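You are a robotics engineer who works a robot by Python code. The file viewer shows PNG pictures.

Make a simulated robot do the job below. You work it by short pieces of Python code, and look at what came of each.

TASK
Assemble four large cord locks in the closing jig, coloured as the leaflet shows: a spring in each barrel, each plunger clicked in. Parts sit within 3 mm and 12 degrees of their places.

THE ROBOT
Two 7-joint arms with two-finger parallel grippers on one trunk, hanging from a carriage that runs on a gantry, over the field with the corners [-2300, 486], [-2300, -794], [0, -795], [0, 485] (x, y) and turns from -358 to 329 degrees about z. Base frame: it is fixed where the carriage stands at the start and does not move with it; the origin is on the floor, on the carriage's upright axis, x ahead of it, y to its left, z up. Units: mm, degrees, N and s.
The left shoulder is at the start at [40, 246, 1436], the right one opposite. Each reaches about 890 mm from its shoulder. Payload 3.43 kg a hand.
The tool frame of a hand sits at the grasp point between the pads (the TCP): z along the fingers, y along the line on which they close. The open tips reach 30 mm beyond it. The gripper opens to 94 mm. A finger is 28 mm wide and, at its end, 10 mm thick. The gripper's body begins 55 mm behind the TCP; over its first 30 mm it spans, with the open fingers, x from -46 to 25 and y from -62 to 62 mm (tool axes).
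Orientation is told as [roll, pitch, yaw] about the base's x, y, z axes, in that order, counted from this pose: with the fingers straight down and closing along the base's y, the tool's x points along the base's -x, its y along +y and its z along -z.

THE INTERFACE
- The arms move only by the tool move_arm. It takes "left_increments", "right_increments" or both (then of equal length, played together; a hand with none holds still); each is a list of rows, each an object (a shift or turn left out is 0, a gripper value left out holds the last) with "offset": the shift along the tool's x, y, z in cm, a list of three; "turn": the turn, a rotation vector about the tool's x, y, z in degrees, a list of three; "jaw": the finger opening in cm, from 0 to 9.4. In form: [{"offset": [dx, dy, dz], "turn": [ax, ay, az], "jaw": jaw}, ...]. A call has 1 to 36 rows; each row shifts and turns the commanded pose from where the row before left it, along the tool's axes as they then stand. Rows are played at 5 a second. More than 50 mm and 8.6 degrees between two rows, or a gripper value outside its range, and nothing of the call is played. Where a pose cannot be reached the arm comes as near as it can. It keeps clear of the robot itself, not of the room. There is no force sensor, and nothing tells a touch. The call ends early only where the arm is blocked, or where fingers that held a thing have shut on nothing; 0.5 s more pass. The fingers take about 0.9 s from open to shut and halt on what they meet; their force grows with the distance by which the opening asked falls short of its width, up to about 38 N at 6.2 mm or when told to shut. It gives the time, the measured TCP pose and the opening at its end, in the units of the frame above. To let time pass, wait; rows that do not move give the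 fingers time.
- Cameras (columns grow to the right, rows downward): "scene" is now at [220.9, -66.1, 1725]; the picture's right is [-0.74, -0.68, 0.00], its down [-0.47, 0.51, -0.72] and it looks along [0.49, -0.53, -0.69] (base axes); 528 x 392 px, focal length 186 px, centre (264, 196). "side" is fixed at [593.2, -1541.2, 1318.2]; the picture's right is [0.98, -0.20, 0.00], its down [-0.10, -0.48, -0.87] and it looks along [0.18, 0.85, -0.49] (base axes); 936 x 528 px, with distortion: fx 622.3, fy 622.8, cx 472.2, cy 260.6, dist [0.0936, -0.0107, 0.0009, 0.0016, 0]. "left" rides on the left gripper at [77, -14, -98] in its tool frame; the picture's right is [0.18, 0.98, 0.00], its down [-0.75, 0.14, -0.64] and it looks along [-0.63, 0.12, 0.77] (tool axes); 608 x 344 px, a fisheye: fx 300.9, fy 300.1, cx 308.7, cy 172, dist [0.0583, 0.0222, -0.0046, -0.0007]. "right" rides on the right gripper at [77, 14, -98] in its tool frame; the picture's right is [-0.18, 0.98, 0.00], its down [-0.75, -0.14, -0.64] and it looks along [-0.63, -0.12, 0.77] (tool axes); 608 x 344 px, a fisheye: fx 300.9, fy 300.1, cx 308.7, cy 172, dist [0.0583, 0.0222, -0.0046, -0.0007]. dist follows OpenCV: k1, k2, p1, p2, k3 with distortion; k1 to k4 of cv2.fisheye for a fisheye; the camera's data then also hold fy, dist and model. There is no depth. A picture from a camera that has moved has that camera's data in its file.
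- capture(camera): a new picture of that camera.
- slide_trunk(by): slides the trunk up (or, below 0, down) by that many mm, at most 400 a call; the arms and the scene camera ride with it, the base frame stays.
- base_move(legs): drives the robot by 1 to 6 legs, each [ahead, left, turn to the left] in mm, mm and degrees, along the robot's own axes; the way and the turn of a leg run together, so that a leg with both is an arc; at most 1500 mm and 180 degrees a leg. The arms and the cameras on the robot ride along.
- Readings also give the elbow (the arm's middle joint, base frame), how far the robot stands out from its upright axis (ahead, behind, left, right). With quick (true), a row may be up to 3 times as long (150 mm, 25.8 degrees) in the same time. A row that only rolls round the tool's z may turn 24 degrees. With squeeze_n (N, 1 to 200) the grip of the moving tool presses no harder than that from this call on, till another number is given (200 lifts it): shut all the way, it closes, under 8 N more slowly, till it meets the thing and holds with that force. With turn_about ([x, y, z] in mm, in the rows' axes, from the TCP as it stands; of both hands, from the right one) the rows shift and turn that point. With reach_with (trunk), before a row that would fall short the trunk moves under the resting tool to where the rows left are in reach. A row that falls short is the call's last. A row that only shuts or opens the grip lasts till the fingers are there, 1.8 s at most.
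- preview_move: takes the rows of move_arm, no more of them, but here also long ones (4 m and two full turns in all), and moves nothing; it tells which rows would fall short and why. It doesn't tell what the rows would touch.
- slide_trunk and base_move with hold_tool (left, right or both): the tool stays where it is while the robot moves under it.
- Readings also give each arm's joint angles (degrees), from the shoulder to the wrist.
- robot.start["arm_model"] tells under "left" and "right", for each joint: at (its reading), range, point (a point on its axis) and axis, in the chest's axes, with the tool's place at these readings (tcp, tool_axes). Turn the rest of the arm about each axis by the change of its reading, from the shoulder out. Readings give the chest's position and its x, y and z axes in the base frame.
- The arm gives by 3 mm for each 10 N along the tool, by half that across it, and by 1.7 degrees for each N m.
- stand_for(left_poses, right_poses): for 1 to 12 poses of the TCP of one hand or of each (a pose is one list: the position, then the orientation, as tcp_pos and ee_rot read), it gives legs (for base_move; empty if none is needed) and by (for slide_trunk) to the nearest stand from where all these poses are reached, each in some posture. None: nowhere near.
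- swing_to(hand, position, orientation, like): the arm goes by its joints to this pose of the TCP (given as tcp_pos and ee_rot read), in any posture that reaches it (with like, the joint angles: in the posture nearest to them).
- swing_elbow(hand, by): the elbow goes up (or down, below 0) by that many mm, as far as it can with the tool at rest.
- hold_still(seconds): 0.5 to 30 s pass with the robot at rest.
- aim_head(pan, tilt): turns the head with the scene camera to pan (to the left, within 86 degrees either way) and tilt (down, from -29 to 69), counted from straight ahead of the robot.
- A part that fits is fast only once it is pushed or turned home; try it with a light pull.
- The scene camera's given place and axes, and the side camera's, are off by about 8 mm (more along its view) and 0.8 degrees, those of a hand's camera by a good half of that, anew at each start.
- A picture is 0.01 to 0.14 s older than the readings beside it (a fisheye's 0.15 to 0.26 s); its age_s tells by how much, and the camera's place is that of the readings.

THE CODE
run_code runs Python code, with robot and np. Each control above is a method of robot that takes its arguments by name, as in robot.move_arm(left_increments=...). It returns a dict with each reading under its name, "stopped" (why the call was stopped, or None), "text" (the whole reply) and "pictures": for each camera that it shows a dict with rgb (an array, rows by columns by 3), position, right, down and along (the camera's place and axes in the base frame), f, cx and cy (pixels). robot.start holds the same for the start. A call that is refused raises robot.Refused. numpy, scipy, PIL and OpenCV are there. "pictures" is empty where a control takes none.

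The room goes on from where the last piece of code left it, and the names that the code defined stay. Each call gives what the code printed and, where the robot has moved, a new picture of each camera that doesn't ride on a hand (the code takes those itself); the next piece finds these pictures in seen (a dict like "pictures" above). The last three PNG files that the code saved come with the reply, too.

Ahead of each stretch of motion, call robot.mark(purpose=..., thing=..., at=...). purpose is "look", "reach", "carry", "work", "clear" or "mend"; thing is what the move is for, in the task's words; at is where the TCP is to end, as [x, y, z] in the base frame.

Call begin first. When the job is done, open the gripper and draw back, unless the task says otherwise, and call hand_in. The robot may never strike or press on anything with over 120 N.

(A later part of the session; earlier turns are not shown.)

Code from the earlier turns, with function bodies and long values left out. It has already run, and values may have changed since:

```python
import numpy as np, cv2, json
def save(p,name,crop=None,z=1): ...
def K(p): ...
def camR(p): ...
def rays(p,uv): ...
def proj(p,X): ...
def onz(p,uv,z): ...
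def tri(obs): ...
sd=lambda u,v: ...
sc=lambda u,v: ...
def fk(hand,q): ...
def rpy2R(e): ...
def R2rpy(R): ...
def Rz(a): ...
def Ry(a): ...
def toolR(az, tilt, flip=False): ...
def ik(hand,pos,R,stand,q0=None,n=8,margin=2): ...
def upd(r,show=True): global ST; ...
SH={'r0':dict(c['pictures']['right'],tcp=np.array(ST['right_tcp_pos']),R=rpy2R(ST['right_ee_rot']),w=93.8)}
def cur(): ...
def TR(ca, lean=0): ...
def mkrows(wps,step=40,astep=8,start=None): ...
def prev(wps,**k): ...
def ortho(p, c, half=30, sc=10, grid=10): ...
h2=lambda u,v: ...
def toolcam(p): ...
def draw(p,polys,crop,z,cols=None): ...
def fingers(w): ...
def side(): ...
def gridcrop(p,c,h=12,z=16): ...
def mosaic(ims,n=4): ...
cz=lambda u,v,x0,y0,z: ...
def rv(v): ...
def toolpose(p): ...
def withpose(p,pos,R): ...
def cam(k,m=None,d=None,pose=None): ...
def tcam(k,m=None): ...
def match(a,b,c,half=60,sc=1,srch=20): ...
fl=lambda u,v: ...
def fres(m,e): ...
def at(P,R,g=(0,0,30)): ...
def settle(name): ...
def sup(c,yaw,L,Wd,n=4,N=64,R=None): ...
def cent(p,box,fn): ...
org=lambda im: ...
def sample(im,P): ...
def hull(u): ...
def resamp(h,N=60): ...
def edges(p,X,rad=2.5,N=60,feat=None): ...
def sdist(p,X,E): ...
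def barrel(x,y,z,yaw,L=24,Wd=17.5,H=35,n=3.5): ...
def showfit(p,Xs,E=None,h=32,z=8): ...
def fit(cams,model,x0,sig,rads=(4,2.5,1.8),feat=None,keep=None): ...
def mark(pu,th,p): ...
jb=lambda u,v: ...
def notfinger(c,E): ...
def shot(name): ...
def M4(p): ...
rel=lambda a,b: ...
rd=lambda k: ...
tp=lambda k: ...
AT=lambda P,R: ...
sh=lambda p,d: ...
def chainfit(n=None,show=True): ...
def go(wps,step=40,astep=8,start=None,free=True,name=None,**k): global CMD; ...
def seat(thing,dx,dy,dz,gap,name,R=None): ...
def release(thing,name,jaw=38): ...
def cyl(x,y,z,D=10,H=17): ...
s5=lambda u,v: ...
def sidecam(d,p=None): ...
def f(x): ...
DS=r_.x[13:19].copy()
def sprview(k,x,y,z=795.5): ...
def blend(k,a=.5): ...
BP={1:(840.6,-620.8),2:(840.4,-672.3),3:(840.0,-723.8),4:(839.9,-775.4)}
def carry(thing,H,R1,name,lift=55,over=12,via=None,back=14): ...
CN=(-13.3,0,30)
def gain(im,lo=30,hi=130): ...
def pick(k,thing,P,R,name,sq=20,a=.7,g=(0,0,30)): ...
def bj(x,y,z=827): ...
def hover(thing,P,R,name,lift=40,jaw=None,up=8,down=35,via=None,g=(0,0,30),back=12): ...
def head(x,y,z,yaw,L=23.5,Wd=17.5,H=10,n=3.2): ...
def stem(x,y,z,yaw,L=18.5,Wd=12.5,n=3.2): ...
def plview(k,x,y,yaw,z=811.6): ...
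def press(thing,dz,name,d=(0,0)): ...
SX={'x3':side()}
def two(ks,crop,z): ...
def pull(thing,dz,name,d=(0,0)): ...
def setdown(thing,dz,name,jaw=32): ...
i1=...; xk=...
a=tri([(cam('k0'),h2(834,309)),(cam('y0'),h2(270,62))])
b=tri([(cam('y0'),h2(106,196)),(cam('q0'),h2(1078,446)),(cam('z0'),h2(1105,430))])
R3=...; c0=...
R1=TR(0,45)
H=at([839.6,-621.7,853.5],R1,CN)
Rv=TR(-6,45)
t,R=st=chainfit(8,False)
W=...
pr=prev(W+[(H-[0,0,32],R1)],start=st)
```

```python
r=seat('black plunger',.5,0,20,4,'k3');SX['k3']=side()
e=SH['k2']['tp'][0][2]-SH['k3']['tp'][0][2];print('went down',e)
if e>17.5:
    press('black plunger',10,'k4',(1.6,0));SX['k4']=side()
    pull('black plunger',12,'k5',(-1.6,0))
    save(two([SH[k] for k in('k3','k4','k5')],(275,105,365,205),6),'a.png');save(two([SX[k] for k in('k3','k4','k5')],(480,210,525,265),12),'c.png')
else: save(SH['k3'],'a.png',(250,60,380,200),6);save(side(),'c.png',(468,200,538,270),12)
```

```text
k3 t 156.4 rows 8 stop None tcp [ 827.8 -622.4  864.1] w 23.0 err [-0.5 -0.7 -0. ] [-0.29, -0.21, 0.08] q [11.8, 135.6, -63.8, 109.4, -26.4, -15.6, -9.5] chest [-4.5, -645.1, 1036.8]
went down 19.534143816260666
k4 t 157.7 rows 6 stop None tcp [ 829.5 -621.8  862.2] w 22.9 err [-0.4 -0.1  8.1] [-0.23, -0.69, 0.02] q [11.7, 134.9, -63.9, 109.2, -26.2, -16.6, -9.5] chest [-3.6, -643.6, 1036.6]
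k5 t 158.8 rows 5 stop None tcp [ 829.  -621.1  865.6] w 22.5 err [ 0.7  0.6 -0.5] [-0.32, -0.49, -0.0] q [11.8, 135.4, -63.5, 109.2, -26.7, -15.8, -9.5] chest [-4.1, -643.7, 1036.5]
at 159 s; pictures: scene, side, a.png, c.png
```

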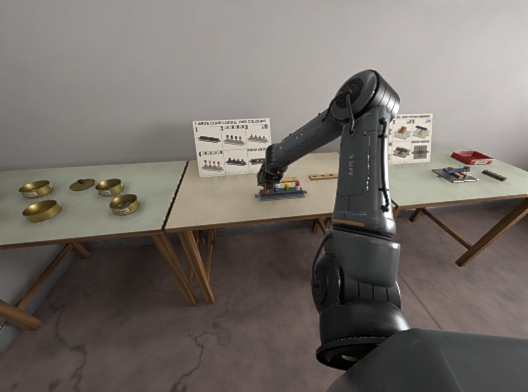

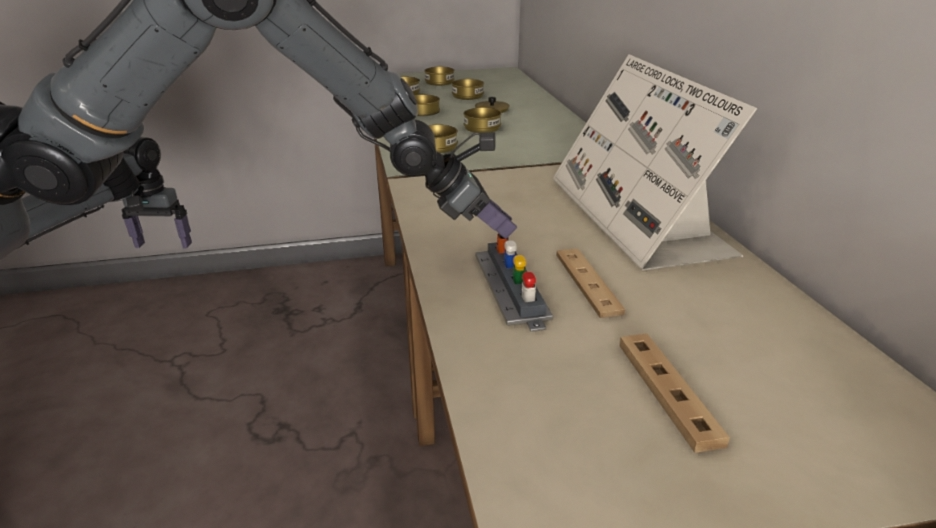

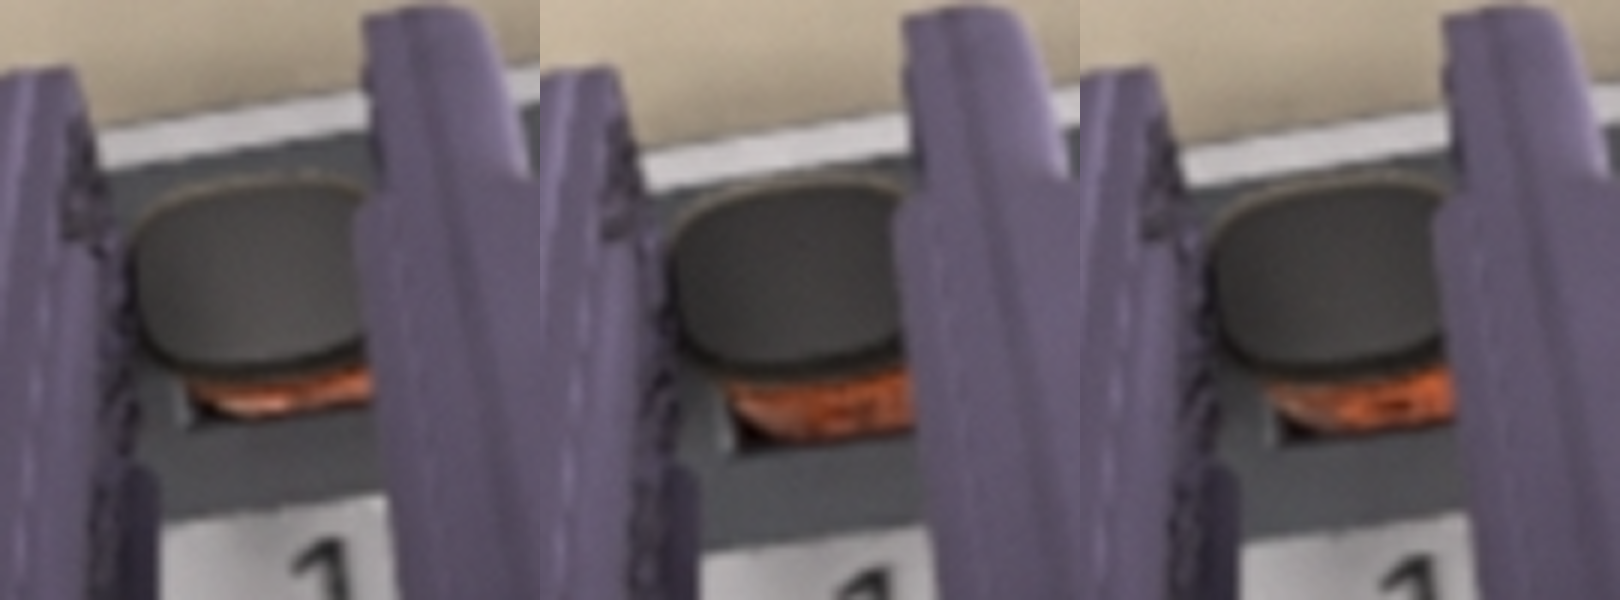

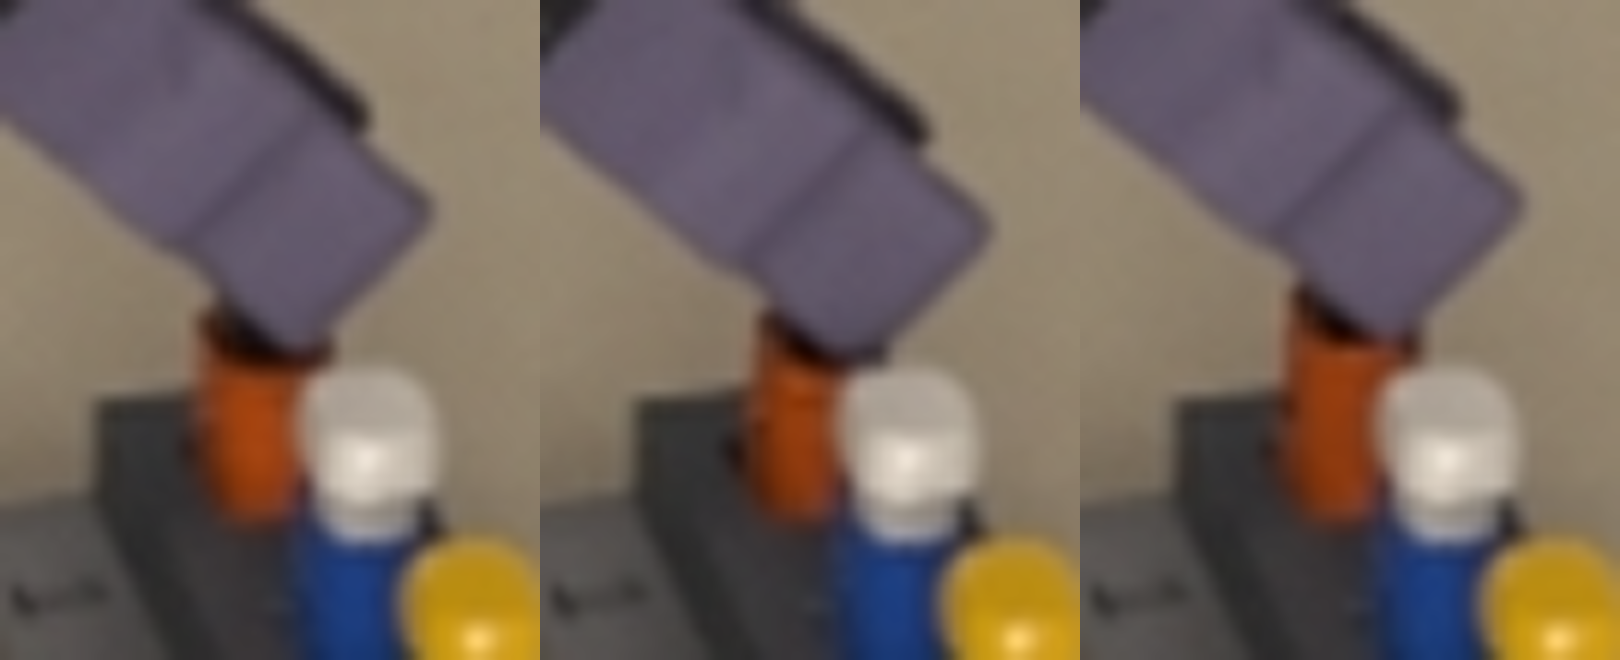

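```python
T,R=CMD;T=T+[-.9,0,-4.6];mark('clear','black plunger',T)
go([(T,R),(T,R),(T,R,33)],start=CMD,name='k6')
F=T+[-55,0,85];mark('clear','cord locks',F)
go([(T+[-2,0,12],R),(T+[-10,0,32],R),(F+[8,0,-8],R,60),(F,R),(F,R),(F,R)],start=CMD,name='k7')
save(SH['k7'],'a.png',z=2);SF=sidecam(DS,side());save(SF,'c.png',(470,210,560,335),8)
ims=[]
for i in(1,2,3,4):
    x,y=BP[i];ims.append(showfit(SF,[head(x,y-.7,841.6,90),bj(x,y-.7)],None,22,9))
for i in(1,2,3,4):
    x,y=BP[i];ims.append(ortho(cam('k7'),[x,y-.7,841.6],22,9,5))
save(mosaic(ims,4),'b.png')
```

```text
k6 t 160.1 rows 3 stop None tcp [ 827.5 -621.7  861.3] w 32.8 err [ 0.1 -0.  -0.2] [0.04, 0.01, 0.07] q [12.1, 135.1, -64.2, 109.4, -26.1, -15.9, -9.6] chest [-5.0, -643.8, 1037.1]
k7 t 161.6 rows 7 stop None tcp [ 772.  -619.7  946.3] w 59.8 err [-0.4  2.  -0.2] [-0.08, -0.11, 0.02] q [30.8, 143.0, -56.9, 119.6, -46.9, -12.9, -11.6] chest [-5.2, -643.8, 1036.9]
at 162 s; pictures: scene, side, a.png, c.png, b.png
```

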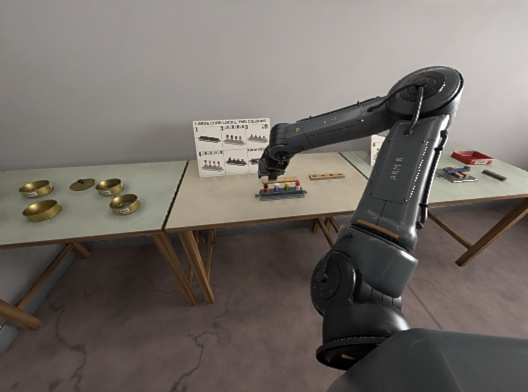

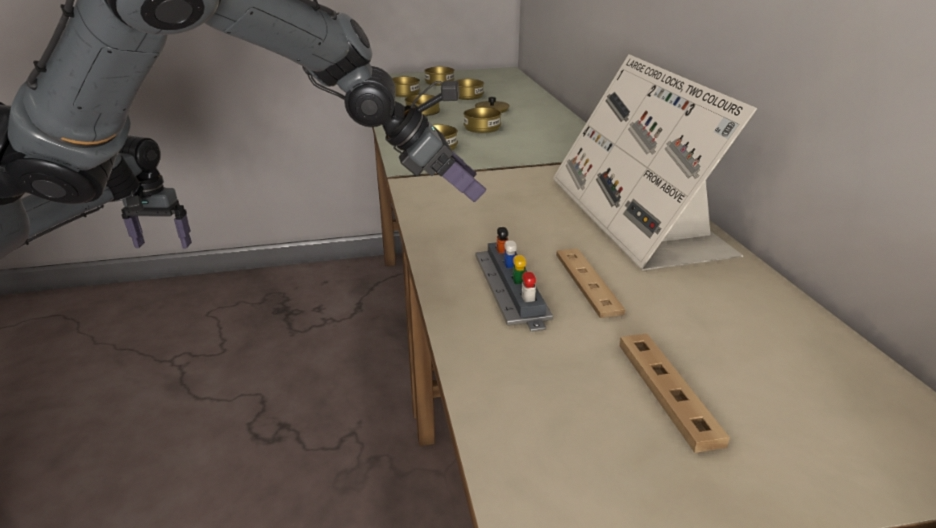

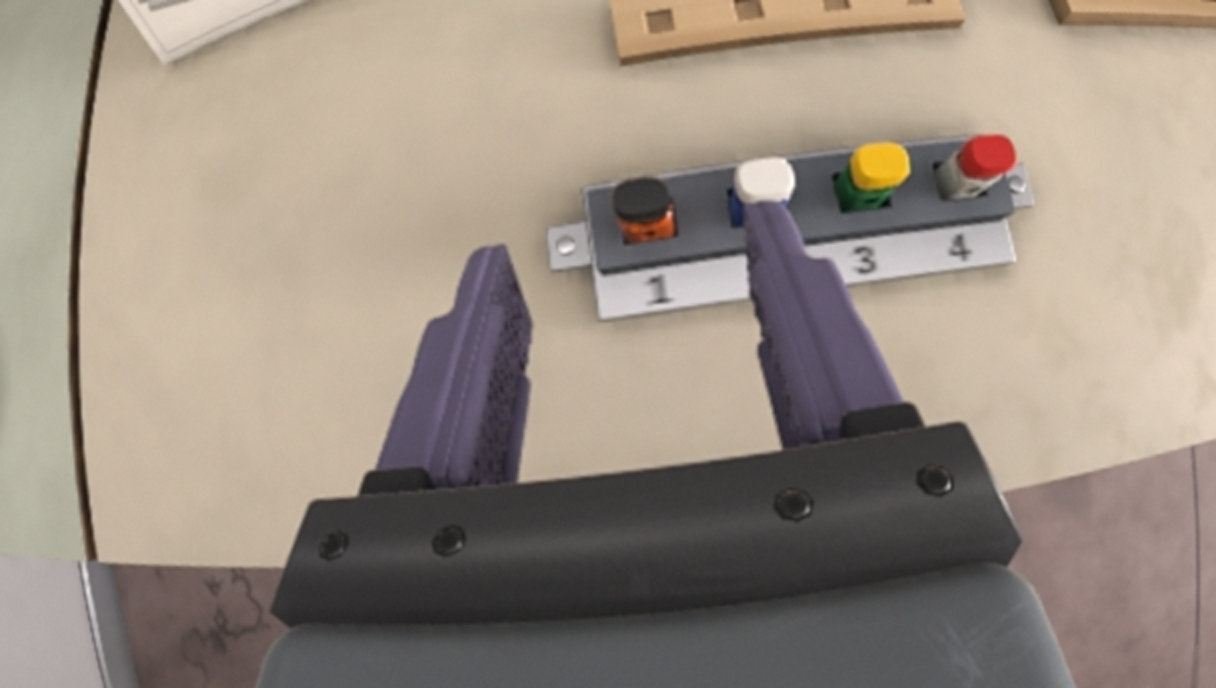

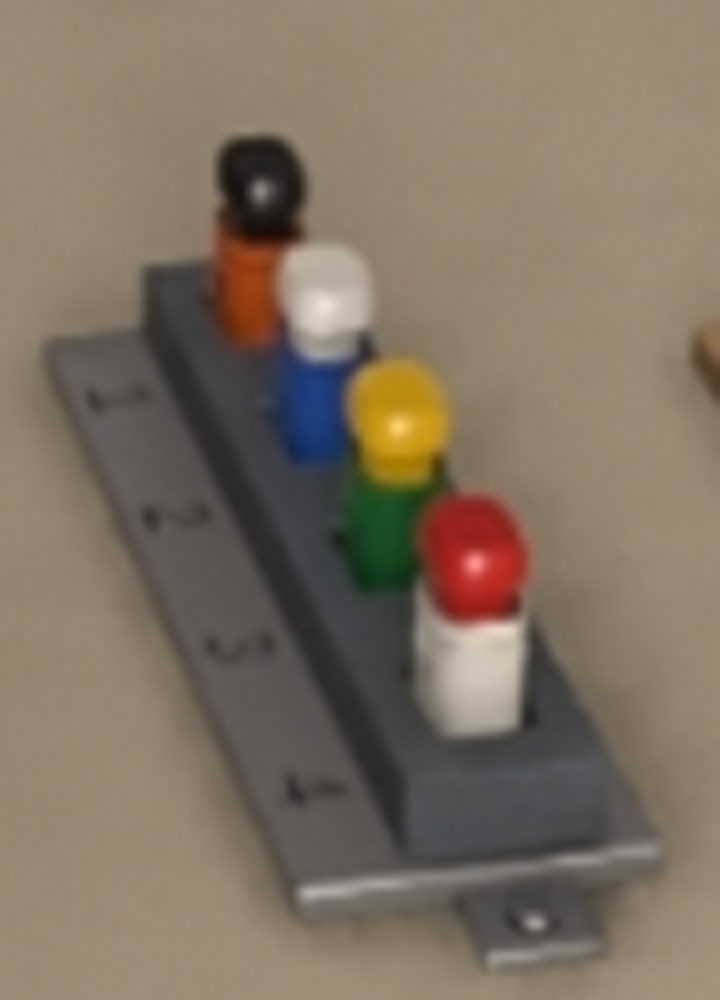

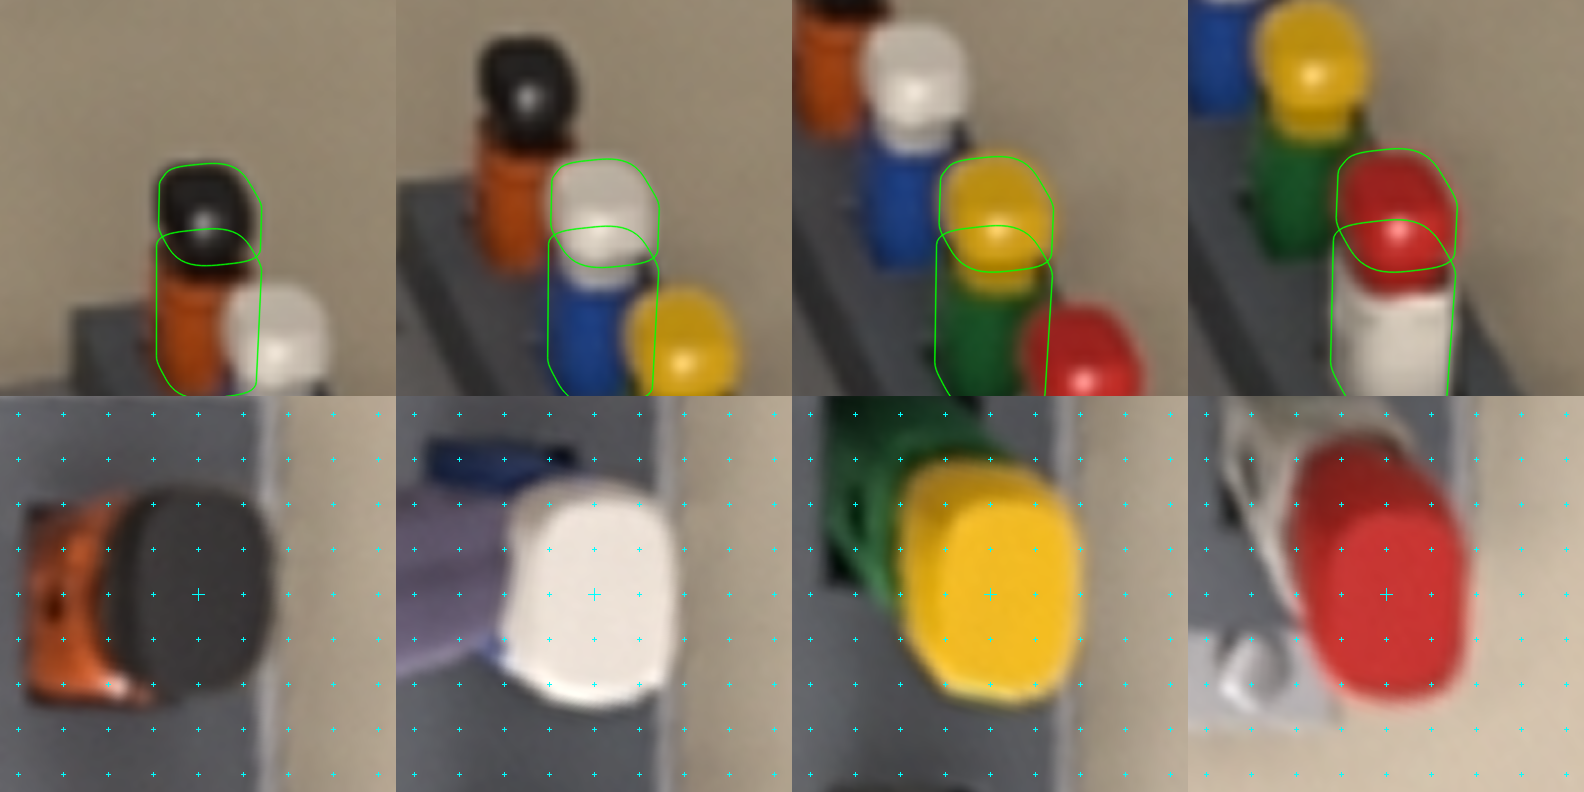

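Request:
hand_in()

```text
Handed in.
```

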